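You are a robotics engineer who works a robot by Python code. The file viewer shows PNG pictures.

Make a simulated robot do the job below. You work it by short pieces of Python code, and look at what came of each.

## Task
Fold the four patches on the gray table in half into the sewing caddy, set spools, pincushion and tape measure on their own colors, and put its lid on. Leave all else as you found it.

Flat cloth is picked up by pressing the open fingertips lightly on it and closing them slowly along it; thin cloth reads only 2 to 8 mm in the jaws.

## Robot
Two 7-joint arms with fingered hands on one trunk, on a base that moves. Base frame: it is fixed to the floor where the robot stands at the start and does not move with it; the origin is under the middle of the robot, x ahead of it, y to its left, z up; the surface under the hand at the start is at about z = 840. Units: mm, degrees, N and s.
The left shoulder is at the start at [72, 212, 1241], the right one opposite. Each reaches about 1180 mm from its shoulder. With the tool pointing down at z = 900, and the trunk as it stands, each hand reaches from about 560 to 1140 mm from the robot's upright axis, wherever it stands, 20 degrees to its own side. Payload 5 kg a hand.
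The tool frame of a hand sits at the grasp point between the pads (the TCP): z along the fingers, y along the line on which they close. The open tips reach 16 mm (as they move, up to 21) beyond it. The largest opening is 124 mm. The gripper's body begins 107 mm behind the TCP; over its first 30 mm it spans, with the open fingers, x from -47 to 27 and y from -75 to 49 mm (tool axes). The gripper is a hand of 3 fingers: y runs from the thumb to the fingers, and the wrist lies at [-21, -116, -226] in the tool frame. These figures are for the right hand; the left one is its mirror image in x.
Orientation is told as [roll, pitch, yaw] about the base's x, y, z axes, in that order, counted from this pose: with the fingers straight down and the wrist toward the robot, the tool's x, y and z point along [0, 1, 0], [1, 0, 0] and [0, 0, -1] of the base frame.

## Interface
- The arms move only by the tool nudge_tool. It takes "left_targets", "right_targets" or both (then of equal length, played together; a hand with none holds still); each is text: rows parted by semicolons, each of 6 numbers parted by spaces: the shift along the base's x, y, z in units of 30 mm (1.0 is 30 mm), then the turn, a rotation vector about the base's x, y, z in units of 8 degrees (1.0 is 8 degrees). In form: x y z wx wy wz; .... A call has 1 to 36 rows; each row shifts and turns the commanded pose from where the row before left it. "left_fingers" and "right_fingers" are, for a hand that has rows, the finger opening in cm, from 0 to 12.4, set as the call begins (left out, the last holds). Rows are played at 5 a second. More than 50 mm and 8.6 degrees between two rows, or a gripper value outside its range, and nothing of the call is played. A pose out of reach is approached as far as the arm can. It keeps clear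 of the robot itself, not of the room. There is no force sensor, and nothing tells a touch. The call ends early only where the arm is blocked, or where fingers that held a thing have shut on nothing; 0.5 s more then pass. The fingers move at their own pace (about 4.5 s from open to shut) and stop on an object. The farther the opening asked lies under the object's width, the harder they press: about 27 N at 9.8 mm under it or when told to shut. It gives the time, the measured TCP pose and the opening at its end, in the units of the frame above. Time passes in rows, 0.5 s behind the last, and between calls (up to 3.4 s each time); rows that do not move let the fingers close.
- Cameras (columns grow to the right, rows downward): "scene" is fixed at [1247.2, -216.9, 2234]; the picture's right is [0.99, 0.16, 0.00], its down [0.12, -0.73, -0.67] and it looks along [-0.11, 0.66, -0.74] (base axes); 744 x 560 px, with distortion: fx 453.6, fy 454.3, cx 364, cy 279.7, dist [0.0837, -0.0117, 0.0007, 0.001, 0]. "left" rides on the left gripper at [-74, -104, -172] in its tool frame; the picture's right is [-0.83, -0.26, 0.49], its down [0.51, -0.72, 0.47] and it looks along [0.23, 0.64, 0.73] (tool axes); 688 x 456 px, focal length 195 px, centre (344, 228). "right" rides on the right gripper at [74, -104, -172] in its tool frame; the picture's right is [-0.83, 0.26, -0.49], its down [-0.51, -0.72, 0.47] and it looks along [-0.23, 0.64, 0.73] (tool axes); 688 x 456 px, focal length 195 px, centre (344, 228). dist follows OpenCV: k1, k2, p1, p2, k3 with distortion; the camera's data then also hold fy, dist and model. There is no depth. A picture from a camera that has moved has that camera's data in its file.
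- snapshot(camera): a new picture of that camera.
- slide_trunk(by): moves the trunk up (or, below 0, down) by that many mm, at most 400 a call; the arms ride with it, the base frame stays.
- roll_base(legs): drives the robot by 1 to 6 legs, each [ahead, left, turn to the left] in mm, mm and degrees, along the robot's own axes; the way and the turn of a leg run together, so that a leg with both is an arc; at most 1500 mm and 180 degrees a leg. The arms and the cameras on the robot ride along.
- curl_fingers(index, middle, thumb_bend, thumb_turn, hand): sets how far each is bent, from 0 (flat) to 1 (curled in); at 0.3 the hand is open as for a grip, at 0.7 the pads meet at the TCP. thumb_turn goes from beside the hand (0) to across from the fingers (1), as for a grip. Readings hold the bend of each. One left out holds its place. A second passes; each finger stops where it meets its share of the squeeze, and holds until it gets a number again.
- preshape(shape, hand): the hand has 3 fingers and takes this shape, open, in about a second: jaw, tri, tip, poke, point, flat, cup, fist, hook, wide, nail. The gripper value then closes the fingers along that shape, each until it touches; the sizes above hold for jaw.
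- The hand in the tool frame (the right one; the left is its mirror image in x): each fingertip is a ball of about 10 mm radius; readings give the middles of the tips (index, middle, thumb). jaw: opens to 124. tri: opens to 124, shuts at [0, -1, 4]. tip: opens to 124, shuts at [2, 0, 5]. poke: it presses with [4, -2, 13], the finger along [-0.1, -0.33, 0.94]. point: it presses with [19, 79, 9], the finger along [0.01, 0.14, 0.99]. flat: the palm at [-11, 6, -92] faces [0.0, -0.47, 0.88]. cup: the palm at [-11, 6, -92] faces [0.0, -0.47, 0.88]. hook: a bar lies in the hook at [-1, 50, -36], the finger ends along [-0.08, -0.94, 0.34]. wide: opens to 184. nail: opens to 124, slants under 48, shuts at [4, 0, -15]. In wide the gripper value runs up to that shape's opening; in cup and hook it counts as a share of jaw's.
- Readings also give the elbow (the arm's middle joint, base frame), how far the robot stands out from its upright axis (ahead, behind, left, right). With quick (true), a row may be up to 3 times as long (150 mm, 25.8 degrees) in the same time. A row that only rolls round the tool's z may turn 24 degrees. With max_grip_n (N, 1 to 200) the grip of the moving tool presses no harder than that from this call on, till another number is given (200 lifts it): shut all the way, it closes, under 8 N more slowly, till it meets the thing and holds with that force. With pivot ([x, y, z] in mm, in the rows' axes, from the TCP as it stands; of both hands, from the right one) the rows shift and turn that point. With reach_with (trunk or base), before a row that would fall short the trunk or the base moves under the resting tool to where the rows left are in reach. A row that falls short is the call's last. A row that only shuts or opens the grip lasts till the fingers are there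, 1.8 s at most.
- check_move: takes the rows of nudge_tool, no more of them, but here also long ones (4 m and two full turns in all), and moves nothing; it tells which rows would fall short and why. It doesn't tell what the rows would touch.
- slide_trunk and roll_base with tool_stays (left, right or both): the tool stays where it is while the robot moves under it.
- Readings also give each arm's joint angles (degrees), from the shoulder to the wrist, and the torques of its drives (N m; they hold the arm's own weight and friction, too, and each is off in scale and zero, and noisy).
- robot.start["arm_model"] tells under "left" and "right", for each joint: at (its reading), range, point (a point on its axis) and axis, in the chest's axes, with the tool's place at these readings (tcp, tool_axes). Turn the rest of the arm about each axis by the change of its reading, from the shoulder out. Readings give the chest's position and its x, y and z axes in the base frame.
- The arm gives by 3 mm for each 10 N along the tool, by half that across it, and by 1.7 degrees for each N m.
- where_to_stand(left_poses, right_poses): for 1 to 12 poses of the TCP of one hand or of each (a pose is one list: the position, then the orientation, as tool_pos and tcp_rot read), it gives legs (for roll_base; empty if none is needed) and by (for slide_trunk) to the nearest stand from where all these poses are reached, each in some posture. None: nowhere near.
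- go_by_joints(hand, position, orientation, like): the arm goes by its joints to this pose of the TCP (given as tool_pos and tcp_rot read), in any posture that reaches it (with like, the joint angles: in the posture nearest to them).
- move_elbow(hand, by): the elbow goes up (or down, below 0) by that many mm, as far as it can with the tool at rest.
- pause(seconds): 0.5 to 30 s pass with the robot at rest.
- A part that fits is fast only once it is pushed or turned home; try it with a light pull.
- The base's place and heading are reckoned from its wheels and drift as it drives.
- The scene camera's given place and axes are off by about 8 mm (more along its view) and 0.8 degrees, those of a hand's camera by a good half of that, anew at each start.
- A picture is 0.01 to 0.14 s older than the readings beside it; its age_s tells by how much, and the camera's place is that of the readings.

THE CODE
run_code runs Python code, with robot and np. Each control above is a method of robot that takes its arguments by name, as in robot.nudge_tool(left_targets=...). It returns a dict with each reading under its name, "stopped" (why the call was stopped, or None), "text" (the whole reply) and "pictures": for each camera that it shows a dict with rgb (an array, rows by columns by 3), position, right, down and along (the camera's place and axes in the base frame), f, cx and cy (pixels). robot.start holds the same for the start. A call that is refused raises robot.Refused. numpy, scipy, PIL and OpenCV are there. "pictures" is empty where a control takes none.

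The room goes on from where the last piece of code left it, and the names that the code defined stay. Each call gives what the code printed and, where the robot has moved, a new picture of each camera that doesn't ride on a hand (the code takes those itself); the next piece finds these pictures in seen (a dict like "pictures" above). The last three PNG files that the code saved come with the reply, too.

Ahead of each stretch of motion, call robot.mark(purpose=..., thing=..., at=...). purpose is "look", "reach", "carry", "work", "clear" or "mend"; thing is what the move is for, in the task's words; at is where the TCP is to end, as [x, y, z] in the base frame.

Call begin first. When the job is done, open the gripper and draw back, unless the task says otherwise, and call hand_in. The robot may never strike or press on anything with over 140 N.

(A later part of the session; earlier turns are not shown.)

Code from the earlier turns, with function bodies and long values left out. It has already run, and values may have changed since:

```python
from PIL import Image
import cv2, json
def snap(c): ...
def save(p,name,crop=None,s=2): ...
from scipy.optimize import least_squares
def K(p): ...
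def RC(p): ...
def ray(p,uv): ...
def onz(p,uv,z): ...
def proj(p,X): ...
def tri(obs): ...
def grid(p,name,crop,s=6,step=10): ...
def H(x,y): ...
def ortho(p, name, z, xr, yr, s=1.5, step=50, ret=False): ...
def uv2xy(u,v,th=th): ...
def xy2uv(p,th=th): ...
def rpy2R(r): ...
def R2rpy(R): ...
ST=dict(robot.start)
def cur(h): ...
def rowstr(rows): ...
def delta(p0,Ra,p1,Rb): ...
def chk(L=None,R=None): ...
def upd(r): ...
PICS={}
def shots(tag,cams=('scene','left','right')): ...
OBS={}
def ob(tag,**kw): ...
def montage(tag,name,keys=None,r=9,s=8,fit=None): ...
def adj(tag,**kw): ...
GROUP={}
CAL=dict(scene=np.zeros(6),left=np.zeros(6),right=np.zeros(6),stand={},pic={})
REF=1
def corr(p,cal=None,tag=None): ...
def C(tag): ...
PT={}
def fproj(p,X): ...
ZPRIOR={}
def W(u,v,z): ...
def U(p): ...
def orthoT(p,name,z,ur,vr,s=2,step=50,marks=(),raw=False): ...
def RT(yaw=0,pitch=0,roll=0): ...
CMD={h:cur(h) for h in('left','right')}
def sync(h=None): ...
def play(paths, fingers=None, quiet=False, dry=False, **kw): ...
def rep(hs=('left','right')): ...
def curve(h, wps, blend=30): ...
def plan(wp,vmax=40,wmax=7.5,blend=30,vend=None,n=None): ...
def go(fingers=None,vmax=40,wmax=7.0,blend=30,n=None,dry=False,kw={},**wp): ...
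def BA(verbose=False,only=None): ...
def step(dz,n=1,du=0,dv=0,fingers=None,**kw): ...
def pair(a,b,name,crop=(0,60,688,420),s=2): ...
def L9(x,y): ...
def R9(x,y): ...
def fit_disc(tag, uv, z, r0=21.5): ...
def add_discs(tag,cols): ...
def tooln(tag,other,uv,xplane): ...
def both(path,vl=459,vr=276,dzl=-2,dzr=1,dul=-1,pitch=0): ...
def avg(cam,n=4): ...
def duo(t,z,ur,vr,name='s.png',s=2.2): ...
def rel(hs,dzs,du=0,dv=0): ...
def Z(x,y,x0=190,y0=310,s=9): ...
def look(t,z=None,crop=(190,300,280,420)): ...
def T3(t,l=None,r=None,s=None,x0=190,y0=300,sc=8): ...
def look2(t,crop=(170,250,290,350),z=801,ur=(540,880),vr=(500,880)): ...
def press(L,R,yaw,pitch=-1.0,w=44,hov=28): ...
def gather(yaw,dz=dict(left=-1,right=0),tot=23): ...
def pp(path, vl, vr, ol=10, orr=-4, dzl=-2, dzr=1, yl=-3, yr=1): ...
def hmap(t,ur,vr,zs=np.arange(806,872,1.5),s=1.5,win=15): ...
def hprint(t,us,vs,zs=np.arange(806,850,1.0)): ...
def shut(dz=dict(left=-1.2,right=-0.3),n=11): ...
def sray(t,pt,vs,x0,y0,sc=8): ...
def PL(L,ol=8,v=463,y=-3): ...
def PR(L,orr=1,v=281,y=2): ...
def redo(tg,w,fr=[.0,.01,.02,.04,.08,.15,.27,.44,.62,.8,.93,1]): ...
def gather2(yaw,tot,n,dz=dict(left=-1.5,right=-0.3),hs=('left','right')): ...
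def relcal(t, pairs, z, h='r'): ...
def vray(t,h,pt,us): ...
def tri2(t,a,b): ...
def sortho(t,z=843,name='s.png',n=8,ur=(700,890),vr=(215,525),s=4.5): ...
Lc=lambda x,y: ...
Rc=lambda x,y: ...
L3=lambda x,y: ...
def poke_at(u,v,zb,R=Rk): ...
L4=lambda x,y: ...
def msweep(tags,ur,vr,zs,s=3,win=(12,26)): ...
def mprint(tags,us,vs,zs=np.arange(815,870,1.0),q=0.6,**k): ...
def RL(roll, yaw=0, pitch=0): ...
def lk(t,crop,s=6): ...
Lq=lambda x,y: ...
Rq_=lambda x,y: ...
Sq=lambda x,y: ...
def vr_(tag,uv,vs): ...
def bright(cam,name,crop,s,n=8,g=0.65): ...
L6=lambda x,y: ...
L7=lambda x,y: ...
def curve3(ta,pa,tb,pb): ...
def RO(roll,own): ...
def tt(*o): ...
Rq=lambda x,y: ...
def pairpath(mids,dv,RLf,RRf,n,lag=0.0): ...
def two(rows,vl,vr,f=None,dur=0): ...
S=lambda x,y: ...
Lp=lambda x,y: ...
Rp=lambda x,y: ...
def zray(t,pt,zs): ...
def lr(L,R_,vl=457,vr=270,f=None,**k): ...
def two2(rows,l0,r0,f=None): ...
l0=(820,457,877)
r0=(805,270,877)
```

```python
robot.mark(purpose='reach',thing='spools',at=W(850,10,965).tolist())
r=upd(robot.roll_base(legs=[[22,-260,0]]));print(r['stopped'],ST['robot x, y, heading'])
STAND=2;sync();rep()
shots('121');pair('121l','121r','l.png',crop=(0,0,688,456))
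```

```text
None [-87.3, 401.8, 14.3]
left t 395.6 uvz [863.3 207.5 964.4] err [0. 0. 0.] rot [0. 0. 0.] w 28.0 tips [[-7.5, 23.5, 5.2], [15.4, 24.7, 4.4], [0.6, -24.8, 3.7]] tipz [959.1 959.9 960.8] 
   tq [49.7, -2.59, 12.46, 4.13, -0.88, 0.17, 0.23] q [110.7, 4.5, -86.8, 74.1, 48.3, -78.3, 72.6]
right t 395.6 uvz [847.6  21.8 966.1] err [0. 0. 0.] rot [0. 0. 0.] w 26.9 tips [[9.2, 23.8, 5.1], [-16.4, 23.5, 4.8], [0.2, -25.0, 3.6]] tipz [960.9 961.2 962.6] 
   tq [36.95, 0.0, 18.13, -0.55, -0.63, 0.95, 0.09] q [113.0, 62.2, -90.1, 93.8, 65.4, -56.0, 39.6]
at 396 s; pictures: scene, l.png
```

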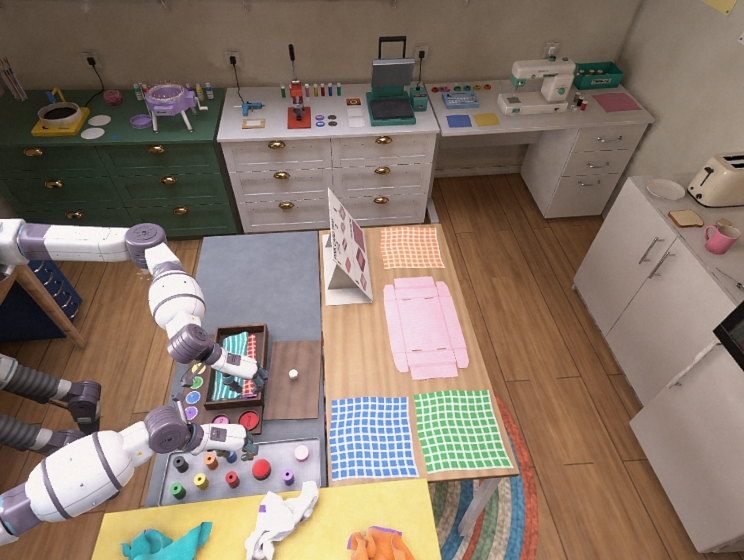

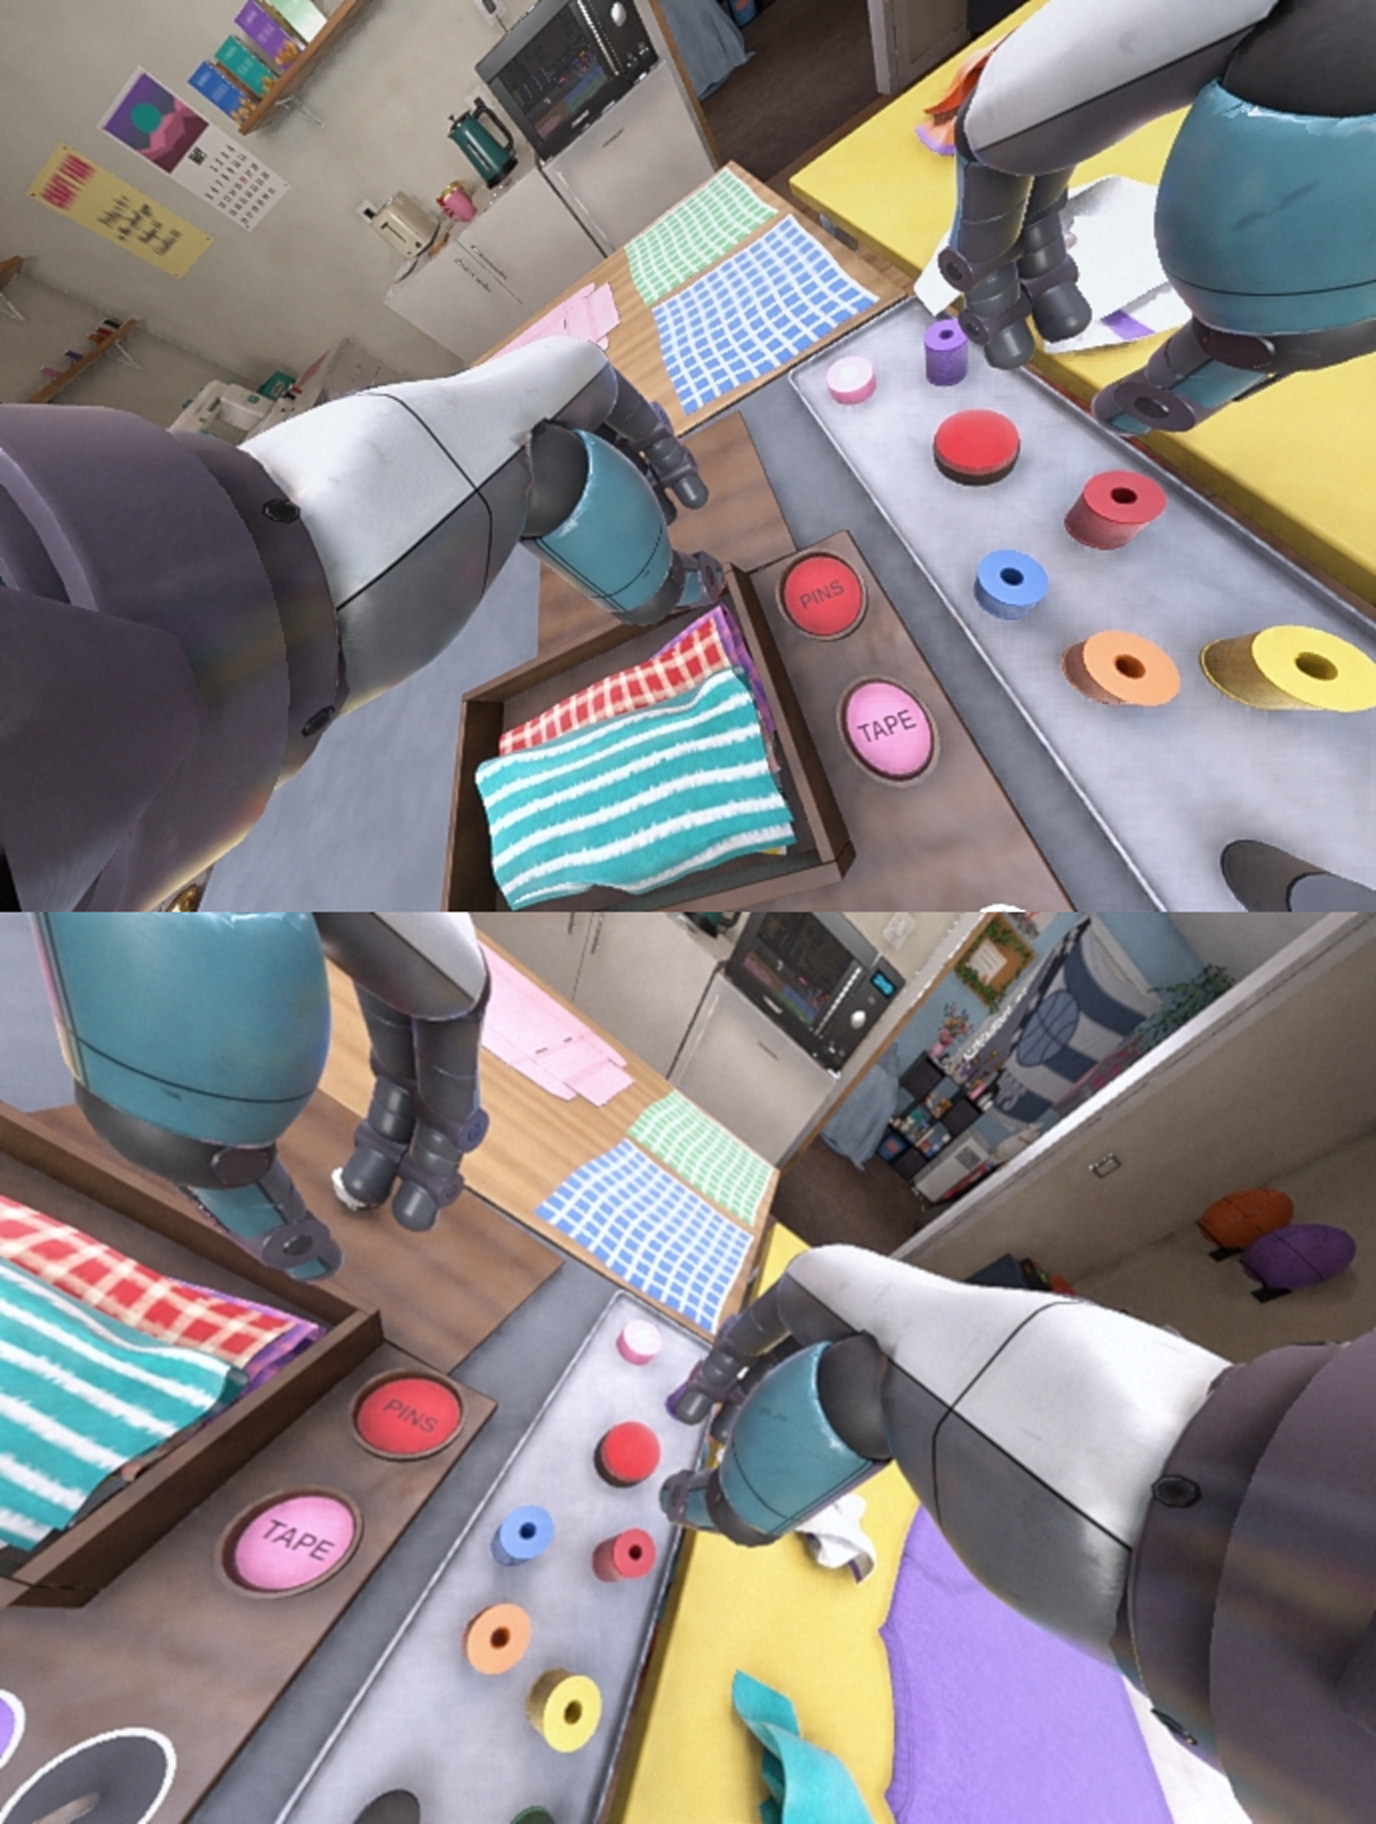

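```python
for h in'lr':CAL['pic'].setdefault('121'+h,CAL['pic']['9'+h].copy())
def fit_ring(tag,X,r0,dr=2.5,its=3,sign=0,ret=False):
    c=C(tag);im=np.asarray(PICS[tag]['rgb']).astype(np.float32);X=np.array(X,float)
    for it in range(its):
        a=np.linspace(0,2*np.pi,60,endpoint=False);rr=np.arange(r0-dr,r0+dr+.01,0.1);Q=[]
        for t in a:
            pp=X+np.outer(rr,[np.cos(t),np.sin(t),0]);u=fproj(c,pp).astype(np.float32)
            if u.min()<1 or u[:,0].max()>im.shape[1]-2 or u[:,1].max()>im.shape[0]-2: continue
            v=cv2.remap(im,u[:,:1],u[:,1:],cv2.INTER_CUBIC)[:,0];g=np.diff(v,axis=0)
            m=np.linalg.norm(g,axis=1) if sign==0 else np.maximum(0,sign*g.sum(1))
            m=np.convolve(m,np.ones(5),'same');i=np.argmax(m)
            w=np.where((m>0.5*m[i])&(abs(np.arange(len(m))-i)<15),m,0)
            if w.sum()<1e-3: continue
            Q.append((w@(pp[1:]+pp[:-1])/2)/w.sum())
        Q=np.array(Q)
        s=least_squares(lambda x:np.linalg.norm(Q[:,:2]-x[:2],axis=1)-x[2],[X[0],X[1],r0],loss='cauchy',f_scale=0.3);X=np.r_[s.x[:2],X[2]]
    return fproj(c,X[None])[0],s.x[2],len(Q),np.median(abs(s.fun)),X
man={'121l':dict(blue=(1012,576),red=(1124,495),orange=(1130,666),yellow=(1315,665),purple=(946,335)),'121r':dict(blue=(527,1531-912),red=(634,1552-912),orange=(499,1637-912),yellow=(573,1712-912))}
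for t,d in man.items():
    for k,uv in d.items():
        X=onz(C(t),np.array(uv)/2-.25,852.5);u,r_,n,e,X=fit_ring(t,X,5.5,2.5,sign=1);u2,r2,n2,e2,X2=fit_ring(t,X,16,2.5)
        print(t,k,np.round(U(X)-U(PT[k+'top']),1),round(r_,1),round(e,2),'| outer',np.round(U(X2)-U(X),1),round(r2,1),round(e2,2));OBS[(t,k+'top')]=u
print(sorted(set(t for t,k in OBS)),REF,ZPRIOR,set(GROUP.values()))
```

```text
121l blue [1.7 6.3 0.1] 5.0 0.11 | outer [-0.1  0.1  0. ] 15.8 0.1
121l red [ 1.9  6.5 -0. ] 5.0 0.1 | outer [-0.1  0.1  0. ] 15.9 0.19
121l orange [1.8 6.  0.1] 5.0 0.07 | outer [0.1 0.2 0. ] 16.0 0.07
121l yellow [2.1 6.1 0. ] 5.1 0.08 | outer [0.1 0.2 0. ] 16.0 0.07
121l purple [ 1.5  7.1 -0.1] 4.8 0.15 | outer [0.2 0.7 0. ] 15.7 0.43
121r blue [-0.3  7.1  0.1] 4.7 0.06 | outer [-0.2 -0.1  0. ] 15.8 0.15
121r red [-0.   7.5 -0. ] 4.6 0.07 | outer [-0.2  0.1  0. ] 15.6 0.17
121r orange [-0.1  6.9  0.1] 4.7 0.06 | outer [0. 0. 0.] 16.0 0.1
121r yellow [0.1 6.8 0. ] 4.8 0.07 | outer [0.1 0.1 0. ] 16.1 0.1
['0l', '0r', '121l', '121r', '1l', '1r', '1s', '2l', '2r', '9l', '9r'] 1 {} {'cloth', 'board', 'rim', 'table', 'disc', 'sptop', 'lid'}
at 396 s; pictures: none, as the robot has not moved
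```

```python
D2=dict(black=(652.3,162),purple=(652.9,217),blue=(653.5,272),green=(654.1,327),yellow=(654.6,382),orange=(655.1,437),red=(655.5,491))
for k,(u,v) in D2.items(): PT[k+'D']=W(u,v,814.9);GROUP[k+'D']='disc'
def vis(tag,X,m=6):
    c=C(tag);d=(X-c['position'])@c['along']
    if d<40:return False
    u=fproj(c,X[None])[0];return m<u[0]<688-m and m<u[1]<456-m
def auto(tag,discs=D2,spools=(),quiet=False):
    out=[]
    for k in discs:
        if not vis(tag,PT[k+'D'],3):continue
        try:
            u,rad,n,e=fit_disc(tag,proj(C(tag),PT[k+'D'])[0],PT[k+'D'][2])
            if n>50 and e<0.3 and abs(rad-22.7)<1.2: OBS[(tag,k+'D')]=u;out.append((k+'D',np.round(U(onz(C(tag),u,PT[k+'D'][2])-PT[k+'D'])[:2],1).tolist(),round(rad,1)))
        except Exception as ex: pass
    for k in spools:
        if not vis(tag,PT[k+'top'],12):continue
        try:
            u,r_,n,e,X=fit_ring(tag,PT[k+'top'],5,4,sign=1,its=2);u,r_,n,e,X=fit_ring(tag,X,5,2.2,sign=1)
            if e<0.2 and abs(r_-4.9)<0.6 and np.linalg.norm(X-PT[k+'top'])<7: OBS[(tag,k+'top')]=u;out.append((k,np.round(U(X-PT[k+'top'])[:2],1).tolist(),round(r_,1)))
        except Exception as ex: pass
    if not quiet:print(tag,out)
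for t in['107l','107r','113l','113r','117l','117r','120r','109r']:auto(t,spools=list(D2) if t[-1]=='r' else ['blue'])
REF=2;CAL['stand'][1]=np.array([0,7.,0]);CAL['stand'][0]=CAL['stand'][0]+[0,7.,0];CAL['stand'].pop(2,None)
for k in PT:PT[k]=PT[k]+[0,7.,0]
BA(only=['107l','107r','113l','113r','117l','117r','120r','109r','121l','121r'])
print({k:np.round(U(v),1).tolist() for k,v in PT.items() if k[-1]=='D' or k[-3:]=='top' or 'lid' in k})
```

```text
107l [('purpleD', [1.6, 1.8], np.float64(22.6)), ('blueD', [1.4, 1.5], np.float64(22.6)), ('greenD', [1.4, 1.1], np.float64(22.6)), ('yellowD', [1.3, 0.8], np.float64(22.7)), ('orangeD', [1.2, 0.4], np.float64(22.7)), ('redD', [1.3, 1.3], np.float64(22.7)), ('blue', [0.6, 2.4], np.float64(5.1))]
107r [('blackD', [-0.1, 2.6], np.float64(22.9)), ('purpleD', [-0.2, 2.4], np.float64(22.8)), ('blueD', [-0.4, 2.0], np.float64(22.8)), ('greenD', [-0.5, 1.7], np.float64(22.7)), ('yellowD', [-0.6, 1.2], np.float64(22.6)), ('orangeD', [-0.7, 0.6], np.float64(22.6)), ('redD', [-0.7, 1.1], np.float64(22.6)), ('black', [-0.5, 2.6], np.float64(4.9)), ('blue', [-1.3, 3.8], np.float64(4.5)), ('yellow', [-0.4, 3.2], np.float64(4.5)), ('orange', [-0.9, 3.3], np.float64(4.4))]
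113l [('purpleD', [2.7, 2.4], np.float64(22.6)), ('blueD', [2.3, 2.0], np.float64(22.6)), ('greenD', [1.9, 1.6], np.float64(22.6)), ('yellowD', [1.7, 1.3], np.float64(22.7)), ('orangeD', [1.5, 1.0], np.float64(22.7)), ('redD', [1.3, 1.7], np.float64(22.8)), ('blue', [1.0, 3.8], np.float64(5.1))]
113r [('blackD', [1.1, 2.5], np.float64(23.0)), ('purpleD', [0.8, 2.2], np.float64(22.9)), ('blueD', [0.6, 1.9], np.float64(22.8)), ('greenD', [0.2, 1.6], np.float64(22.8)), ('yellowD', [-0.0, 1.2], np.float64(22.7)), ('orangeD', [-0.2, 0.8], np.float64(22.6)), ('redD', [-0.4, 1.2], np.float64(22.6)), ('black', [-0.2, 2.5], np.float64(4.8)), ('blue', [-0.7, 3.5], np.float64(4.5)), ('green', [-0.1, 2.7], np.float64(4.8)), ('red', [-0.7, 3.8], np.float64(4.5))]
117l [('blueD', [2.1, 2.3], np.float64(22.5)), ('greenD', [1.8, 1.8], np.float64(22.5)), ('yellowD', [1.6, 1.4], np.float64(22.6)), ('orangeD', [1.4, 0.8], np.float64(22.6)), ('redD', [1.3, 1.4], np.float64(22.6))]
117r [('blackD', [1.8, 3.2], np.float64(22.7)), ('purpleD', [1.5, 2.8], np.float64(22.6)), ('blueD', [1.2, 2.4], np.float64(22.6)), ('greenD', [1.0, 2.0], np.float64(22.5)), ('yellowD', [0.8, 1.5], np.float64(22.5)), ('orangeD', [0.6, 1.0], np.float64(22.5)), ('blue', [-0.6, 4.9], np.float64(4.7)), ('yellow', [0.2, 4.4], np.float64(4.6)), ('orange', [-0.1, 4.2], np.float64(4.6))]
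120r [('yellowD', [0.5, 1.3], np.float64(22.6)), ('orangeD', [0.3, 1.0], np.float64(22.6)), ('purple', [-1.1, 5.3], np.float64(4.7)), ('blue', [-0.3, 3.4], np.float64(4.7)), ('yellow', [0.0, 3.1], np.float64(4.6)), ('orange', [0.1, 2.9], np.float64(4.6)), ('red', [0.1, 4.0], np.float64(4.6))]
109r [('yellowD', [-0.6, 1.2], np.float64(22.6)), ('orangeD', [-0.7, 0.8], np.float64(22.5)), ('yellow', [-1.0, 2.9], np.float64(4.8)), ('orange', [-1.2, 2.9], np.float64(4.8)), ('red', [-1.4, 4.1], np.float64(4.6))]
cost 72.43763192048903 381
{'scene': array([-6.67, -0.3 ,  8.31,  0.52, -0.55, -0.14]), 'left': array([-4.51,  0.84, -4.48,  0.54, -0.06,  0.31]), 'right': array([-2.1 ,  2.84,  7.7 ,  0.16,  0.17,  0.4 ]), 'stand': {0: array([-3.52, -3.12,  0.19]), 1: array([-0.38,  0.25,  0.3 ])}}
{'board': 809.8, 'cloth': 800.5, 'disc': 814.7, 'lid': 807.7, 'rim': 856.7, 'sptop': 852.1, 'table': 796.6} [2.16 2.03 2.01 2.03 2.02 1.95 4.07]
107l rms 0.10 pose err uvz [ 0.32 -0.14  0.77] [-0.07 -0.08  0.04] []
107r rms 0.14 pose err uvz [ 0.03 -0.82  0.21] [ 0.1  -0.07 -0.08] []
109r rms 0.08 pose err uvz [ 0.22 -0.36 -0.15] [ 0.   -0.04 -0.02] []
113l rms 0.10 pose err uvz [ 0.07 -0.58  0.87] [-0.15 -0.06 -0.05] []
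113r rms 0.09 pose err uvz [-0.41 -0.64 -0.34] [ 0.03 -0.01 -0.1 ] []
117l rms 0.05 pose err uvz [ 0.27 -0.99  1.47] [-0.07  0.01 -0.06] []
117r rms 0.06 pose err uvz [-1.01 -1.01  0.17] [-0.02  0.   -0.08] []
120r rms 0.14 pose err uvz [-0.99 -0.62 -0.15] [ 0.01 -0.06 -0.06] []
121l rms 0.05 pose err uvz [0.42 0.22 1.37] [-0.06 -0.    0.08] []
121r rms 0.05 pose err uvz [ 0.52 -0.61 -0.11] [-0.01 -0.02  0.02] []
tips [[-0.7, 0.7], [0.8, -0.1], [-0.4, -0.4], [0.3, -1.1], [-0.4, -0.3], [-0.2, 1.2]]
{'blacktop': [661.1, 54.6, 852.2], 'bluetop': [802.3, 67.8, 851.9], 'greentop': [668.2, -20.0, 852.3], 'lidFL': [1084.0, 469.2, 807.9], 'lidFR': [1067.5, 167.9, 807.7], 'lidNL': [907.9, 480.7, 807.6], 'lidNR': [888.5, 178.9, 807.5], 'orangetop': [748.5, 52.9, 852.1], 'purpletop': [978.7, -13.3, 852.2], 'redtop': [818.1, -5.0, 852.0], 'yellowtop': [729.9, -1.8, 852.2], 'blackD': [653.8, 167.2, 814.7], 'purpleD': [653.8, 222.0, 814.7], 'blueD': [653.9, 276.6, 814.7], 'greenD': [653.9, 331.2, 814.8], 'yellowD': [654.0, 385.8, 814.7], 'orangeD': [654.0, 440.3, 814.8], 'redD': [654.1, 494.8, 814.7]}
at 396 s; pictures: none, as the robot has not moved
```

```python
def ov(tag,pts,crop,s,name=None,col=(0,255,0),rings=()):
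    im=np.asarray(PICS[tag]['rgb']).astype(np.uint8)[crop[1]:crop[3],crop[0]:crop[2]]
    im=np.ascontiguousarray(cv2.resize(im,None,fx=s,fy=s,interpolation=cv2.INTER_CUBIC));c=C(tag)
    f=lambda X:((proj(c,X)-crop[:2]+.5)*s-.5)
    for X in pts:
        u=f(X)[0];cv2.circle(im,(int(round(u[0])),int(round(u[1]))),2,col,-1)
    for X,r in rings:
        a=np.linspace(0,2*np.pi,48,endpoint=False)
        for u in f(X+np.c_[r*np.cos(a),r*np.sin(a),0*a]):cv2.circle(im,(int(round(u[0])),int(round(u[1]))),1,col,-1)
    if name:Image.fromarray(im).save(name)
    return im
pts=[PT[k+'D']+[0,0,z] for k in D2 for z in(0,10,20,30,40,50)]
ov('120r',pts,(0,330,330,456),4,'r.png')
ov('121l',[],(380,140,600,400),5,'l.png')
ov('121r',[],(90,190,350,360),5,'s.png');
```

```text
at 396 s; pictures: r.png, l.png, s.png
```

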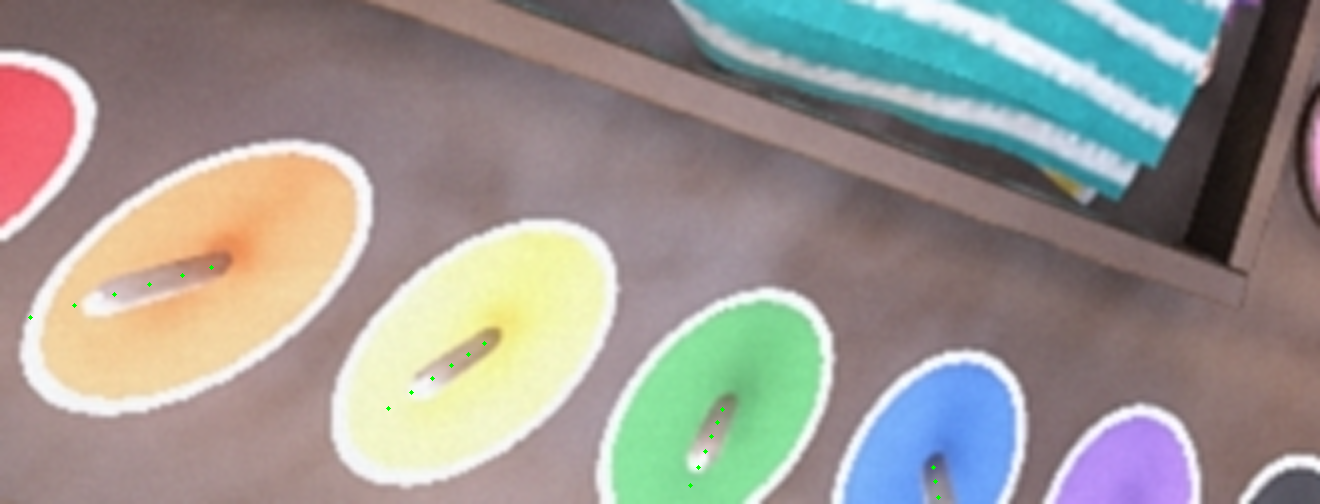

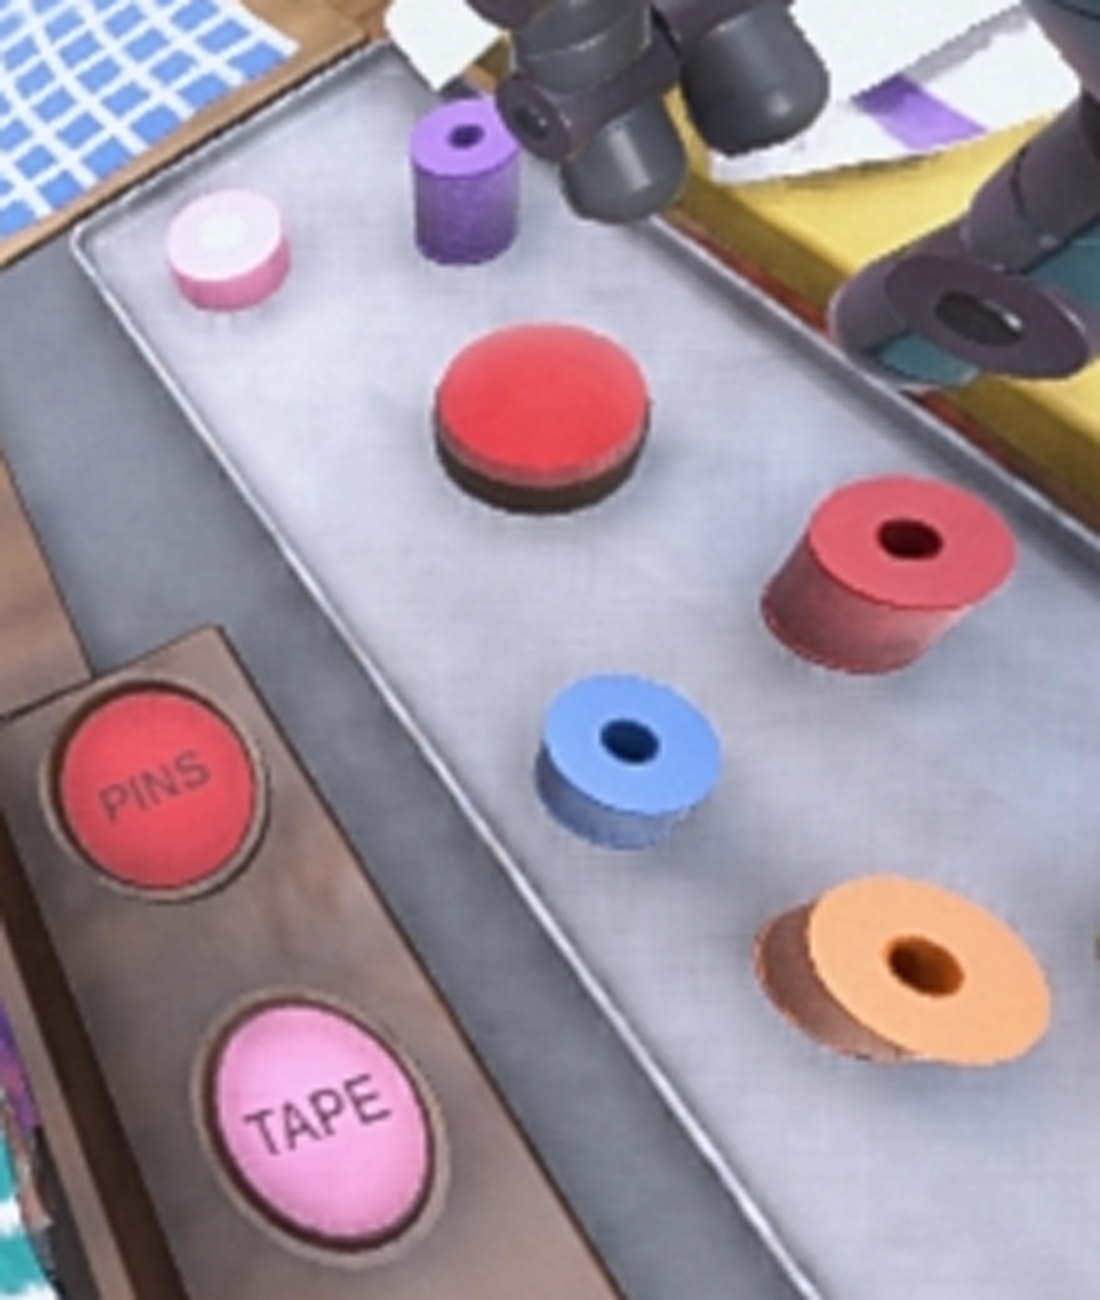

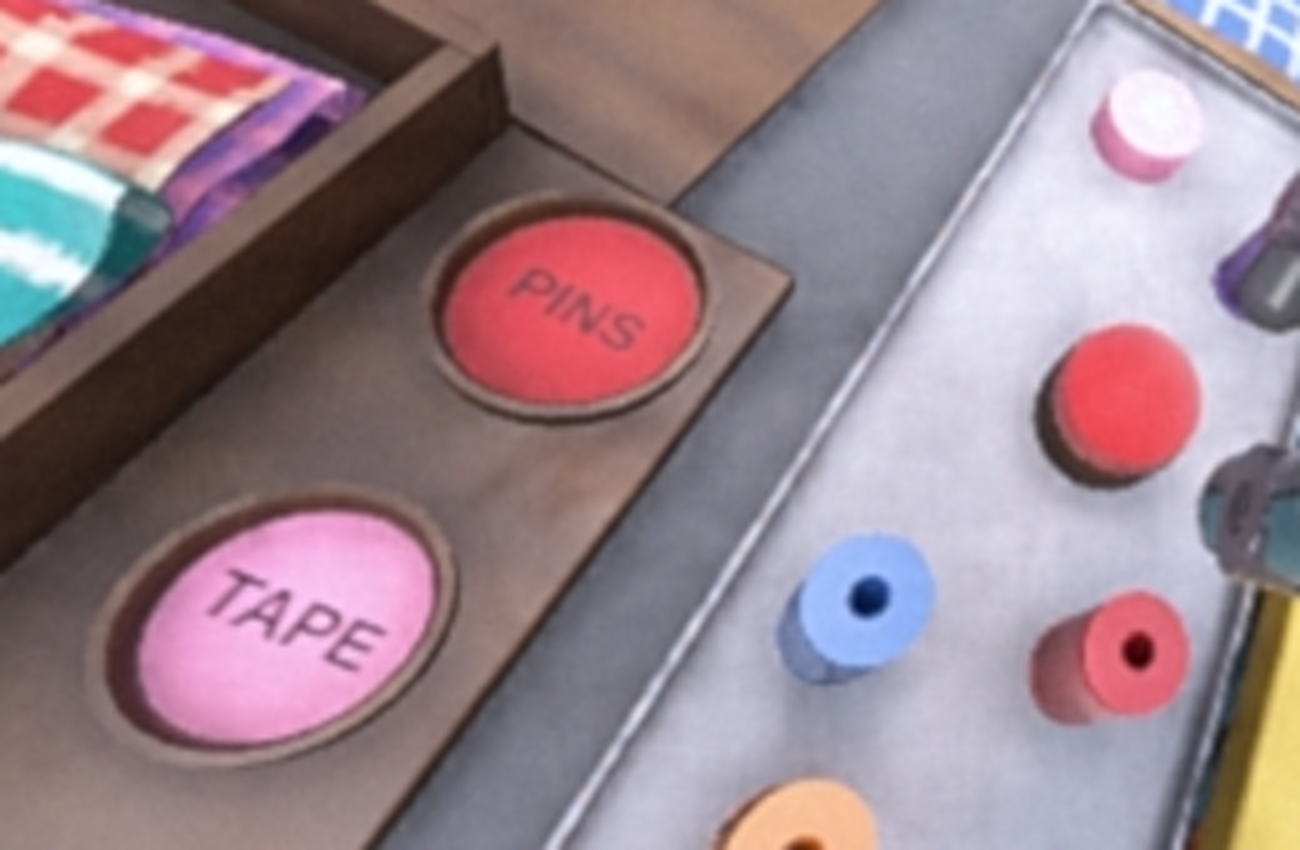

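```python
def circfit(obs,x0):
    # obs: list of (tag, [uv..]); fit horizontal circle centre, z, r
    def f(x):
        r=[]
        for t,L in obs:
            c=C(t)
            for uv in L:
                X=onz(c,np.array(uv,float),x[2]);d=X[:2]-x[:2];Y=np.r_[x[:2]+d/np.linalg.norm(d)*x[3],x[2]]
                r.append(np.linalg.norm(proj(c,Y)[0]-uv)*np.sign(np.linalg.norm(d)-x[3]))
        return r
    s=least_squares(f,np.r_[W(*x0[:3]),x0[3]]);return np.round(U(s.x[:3]),1).tolist(),round(s.x[3],1),round(np.sqrt(np.mean(s.fun**2)),2)
Lz=lambda L:[Z(x,y,380,140,5) for x,y in L];Rz=lambda L:[Z(x,y,90,190,5) for x,y in L]
print('pins floor',circfit([('121l',Lz([(62,780),(145,690),(252,790),(160,887),(90,850),(215,715)])),('121r',Rz([(443,315),(570,216),(698,305),(550,403),(480,380),(655,235)]))],(845,172,812,27)))
print('pins rim outer',circfit([('121l',Lz([(38,775),(135,668),(270,790),(165,902)])),('121r',Rz([(420,305),(560,187),(714,305),(550,418)]))],(845,172,822,30)))
print('tape floor',circfit([('121l',Lz([(216,1090),(295,1005),(428,1140),(345,1240),(250,1185),(385,1055)])),('121r',Rz([(138,660),(330,508),(437,595),(240,744),(200,560),(385,680)]))],(755,175,812,24)))
print('tape rim outer',circfit([('121l',Lz([(192,1090),(290,985),(450,1150),(355,1270)])),('121r',Rz([(86,665),(330,480),(458,585),(215,768)]))],(755,175,822,28)))
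print('tape top',circfit([('121l',Lz([(168,240),(228,189),(288,235),(228,283)])),('121r',Rz([(1105,110),(1150,68),(1205,120),(1160,162)]))],(1012,55,820,20)))
print('tape bot',circfit([('121l',Lz([(178,285),(228,310),(285,275)])),('121r',Rz([(1092,130),(1110,168),(1145,183),(1180,168)]))],(1012,55,800,20)))
print('cush bot',circfit([('121l',Lz([(436,450),(470,495),(540,514),(610,495),(645,450)])),('121r',Rz([(1036,415),(1055,465),(1105,487),(1150,472)]))],(890,25,800,27)))
print('cush base top',circfit([('121l',Lz([(437,420),(475,468),(540,484),(605,468),(648,420)])),('121r',Rz([(1050,400),(1070,455),(1120,478),(1170,458)]))],(890,25,815,27)))
print('red bot',circfit([('121l',Lz([(762,605),(790,652),(860,674),(905,660)])),('121r',Rz([(1032,675),(1045,710),(1075,724)]))],(818,-5,800,16)))
for t in['121l','121r']:
    print(t,[np.round(U(onz(C(t),Z(*q),z)),1) for q in ([(860,674,380,140,5)] if t=='121l' else [(1075,724,90,190,5)]) for z in(798,800,802,804)])
```

```text
pins floor ([845.2, 174.8, 818.6], np.float64(28.8), np.float64(0.33))
pins rim outer ([845.8, 175.0, 823.8], np.float64(34.1), np.float64(0.51))
tape floor ([757.1, 175.8, 810.9], np.float64(24.6), np.float64(0.46))
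tape rim outer ([757.0, 175.4, 821.2], np.float64(29.3), np.float64(0.21))
tape top ([1009.3, 57.3, 831.5], np.float64(22.2), np.float64(0.29))
tape bot ([1023.1, 54.5, 794.3], np.float64(21.7), np.float64(0.22))
cush bot ([893.5, 22.7, 813.9], np.float64(26.2), np.float64(0.25))
cush base top ([895.7, 20.9, 824.7], np.float64(25.6), np.float64(0.65))
red bot ([820.7, -10.1, 786.0], np.float64(15.4), np.float64(0.21))
121l [array([804.8,   1.4, 798. ]), array([804.5,   2.1, 800. ]), array([804.2,   2.9, 802. ]), array([804. ,   3.7, 804. ])]
121r [array([804.6, -12.2, 798. ]), array([804.2, -11.5, 800. ]), array([803.9, -10.9, 802. ]), array([803.5, -10.3, 804. ])]
at 396 s; pictures: none, as the robot has not moved
```

```python
def tcp_for(X,R,z,off=(-3.0,1.2)):
    p=np.array(X,float)-R@np.array([off[0],off[1],0]);p[2]=z;return p
def rs(t,crop=(200,130,520,400),s=4,name='r.png'):
    shots(t,('scene','right'));CAL['pic'].setdefault(t+'r',np.zeros(6));save(PICS[t+'r'],name,crop,s)
def loc(t,spools=(),discs=()):
    out={}
    for k in spools:
        try:
            u,r_,n,e,X=fit_ring(t,PT[k+'top'],5,4,sign=1,its=2);u,r_,n,e,X=fit_ring(t,X,5,2.2,sign=1);out[k]=X
            print(k,'d',np.round(U(X-PT[k+'top'])[:2],1),'r',round(r_,1),n,round(e,2))
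        except Exception as ex:print(k,'fail')
    for k in discs:
        try:
            u,rad,n,e=fit_disc(t,proj(C(t),PT[k+'D'])[0],PT[k+'D'][2]);X=onz(C(t),u,PT[k+'D'][2]);out[k+'D']=X
            print(k+'D','d',np.round(U(X-PT[k+'D'])[:2],1),'r',round(rad,2),n,round(e,2))
        except Exception as ex:print(k+'D','fail')
    return out
Rb=RT(-30);pb=tcp_for(PT['bluetop'],Rb,847)
robot.mark(purpose='reach',thing='blue spool',at=pb.tolist())
go(left=[(W(760,480,990),RT(3)),(W(640,740,1000),RT(8))],right=[(W(825,45,940),RT(-15)),(pb+[0,0,45],Rb)],fingers=dict(right=46),vmax=45,blend=60)
rs('122',(100,100,560,456),3)
loc('122r',['blue','orange','red','yellow','black'],['black','purple']);
```

```text
left t 399.6 uvz [ 639.9  739.1 1000. ] err [-0.1 -0.9  0. ] rot [0.2 0.1 0.1] w 28.0 tips [[-7.5, 23.5, 5.2], [15.4, 24.7, 4.4], [0.6, -24.8, 3.7]] tipz [994.8 995.7 996.3] 
   tq [25.25, 2.93, 12.46, 1.58, -0.9, 0.14, 0.2] q [108.6, 75.3, -82.3, 129.6, 54.4, -74.4, 66.2]
right t 399.6 uvz [802.9  70.2 892.1] err [ 0.1 -0.8  0.1] rot [-0.2  0.2  0. ] w 44.8 tips [[9.3, 32.0, 5.3], [-16.2, 32.2, 5.1], [0.1, -33.7, 3.8]] tipz [886.7 887.  888.4] 
   tq [36.19, 1.96, 17.59, 0.22, -1.37, 0.19, 0.05] q [107.5, 57.6, -92.0, 103.3, 45.3, -75.3, 84.5]
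blue d [-0.9 -0. ] r 4.8 60 0.07
orange d [-0.9  0.2] r 4.7 60 0.08
red d [ 2.9 -3.5] r 4.6 45 0.48
yellow d [-1.2  0.3] r 4.7 60 0.14
black d [-1.1  0.3] r 5.0 60 0.06
blackD fail
purpleD fail
at 400 s; pictures: scene, r.png
```

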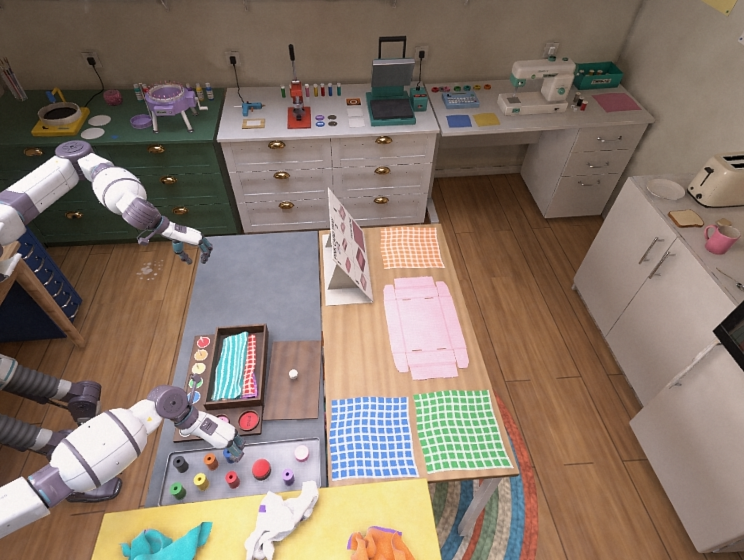

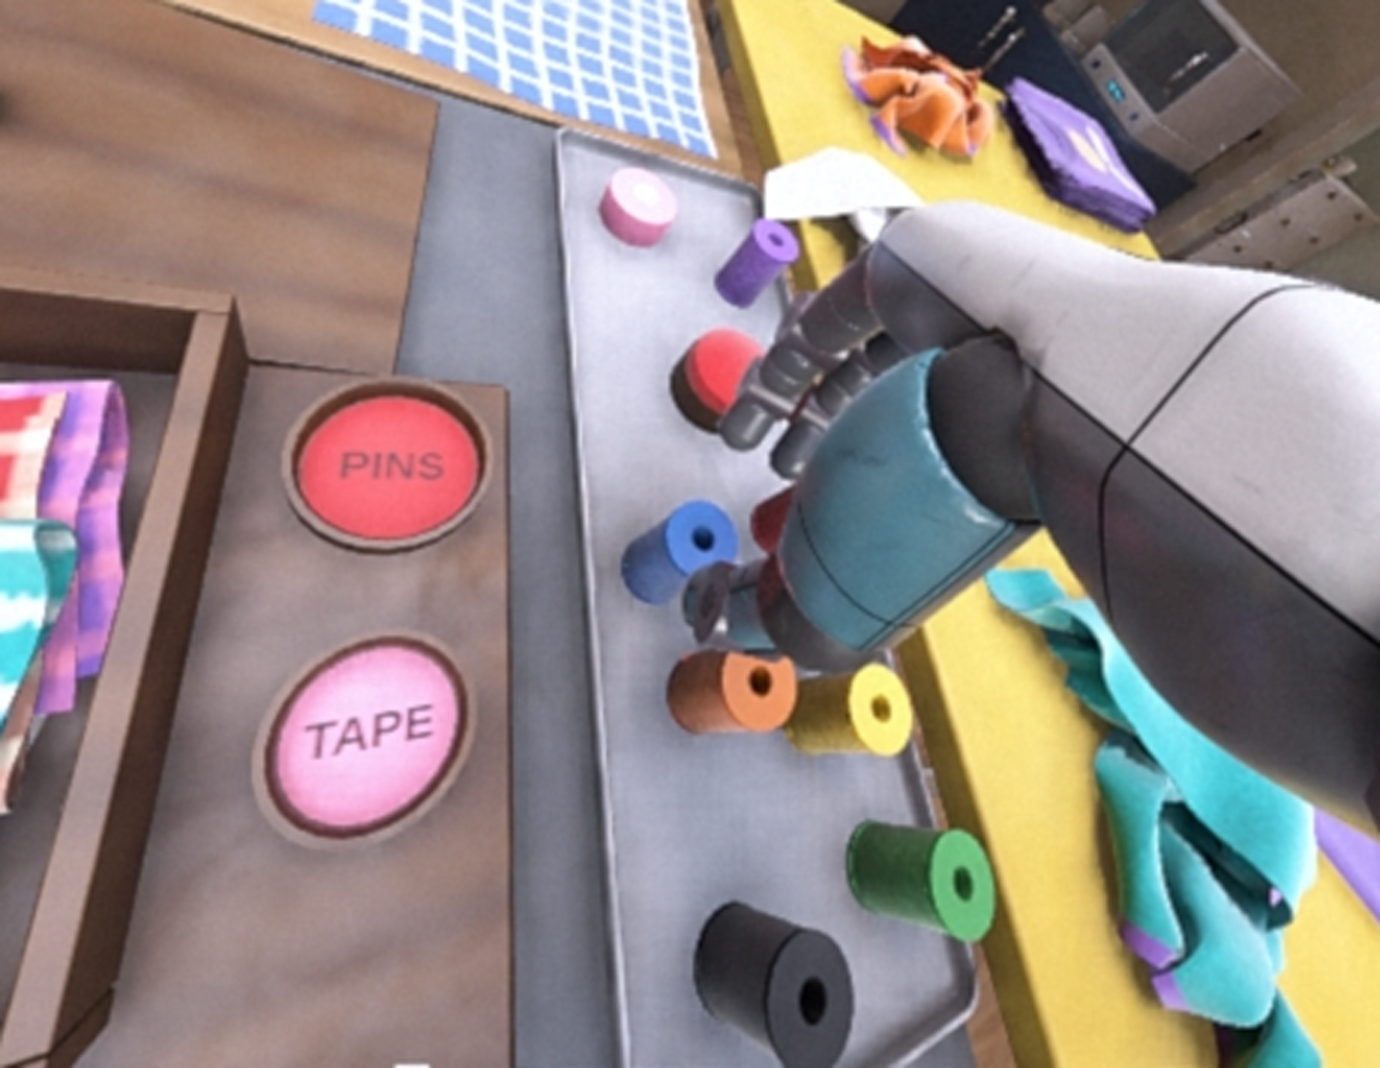

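```python
def hold(h,w,n=1,**kw):
    return play({h:[CMD[h]]*n},{h:w},**kw)
pb=tcp_for(PT['bluetop']+W(-0.9,0.6,0),Rb,847)
go(right=[(pb,Rb)],vmax=18)
rs('123',(280,200,440,340),8,'l.png')
hold('right',0,1,max_grip_n=12)
rs('124',(280,200,440,340),8)
```

```text
right t 400.9 uvz [802.   72.  847.2] err [0.1 0.4 0.2] rot [-0.1  0.2 -0.1] w 44.8 tips [[9.3, 32.0, 5.3], [-16.2, 32.2, 5.1], [0.1, -33.7, 3.8]] tipz [841.8 842.  843.5] 
   tq [36.56, 3.87, 17.47, 0.59, -1.34, 0.33, 0.08] q [105.0, 56.6, -94.1, 101.8, 42.5, -72.4, 87.0]
right t 402.6 uvz [801.8  71.5 847.2] err [-0.1 -0.1  0.2] rot [-0.2  0.2  0. ] w 23.1 tips [[7.4, 20.9, 5.5], [-16.6, 21.2, 3.6], [-1.1, -23.2, 3.2]] tipz [841.6 843.6 844. ] 
   tq [36.32, 3.11, 17.41, 0.68, -1.31, 0.25, 0.03] q [105.0, 56.6, -94.0, 101.8, 42.5, -72.3, 87.0]
at 403 s; pictures: scene, l.png, r.png
```

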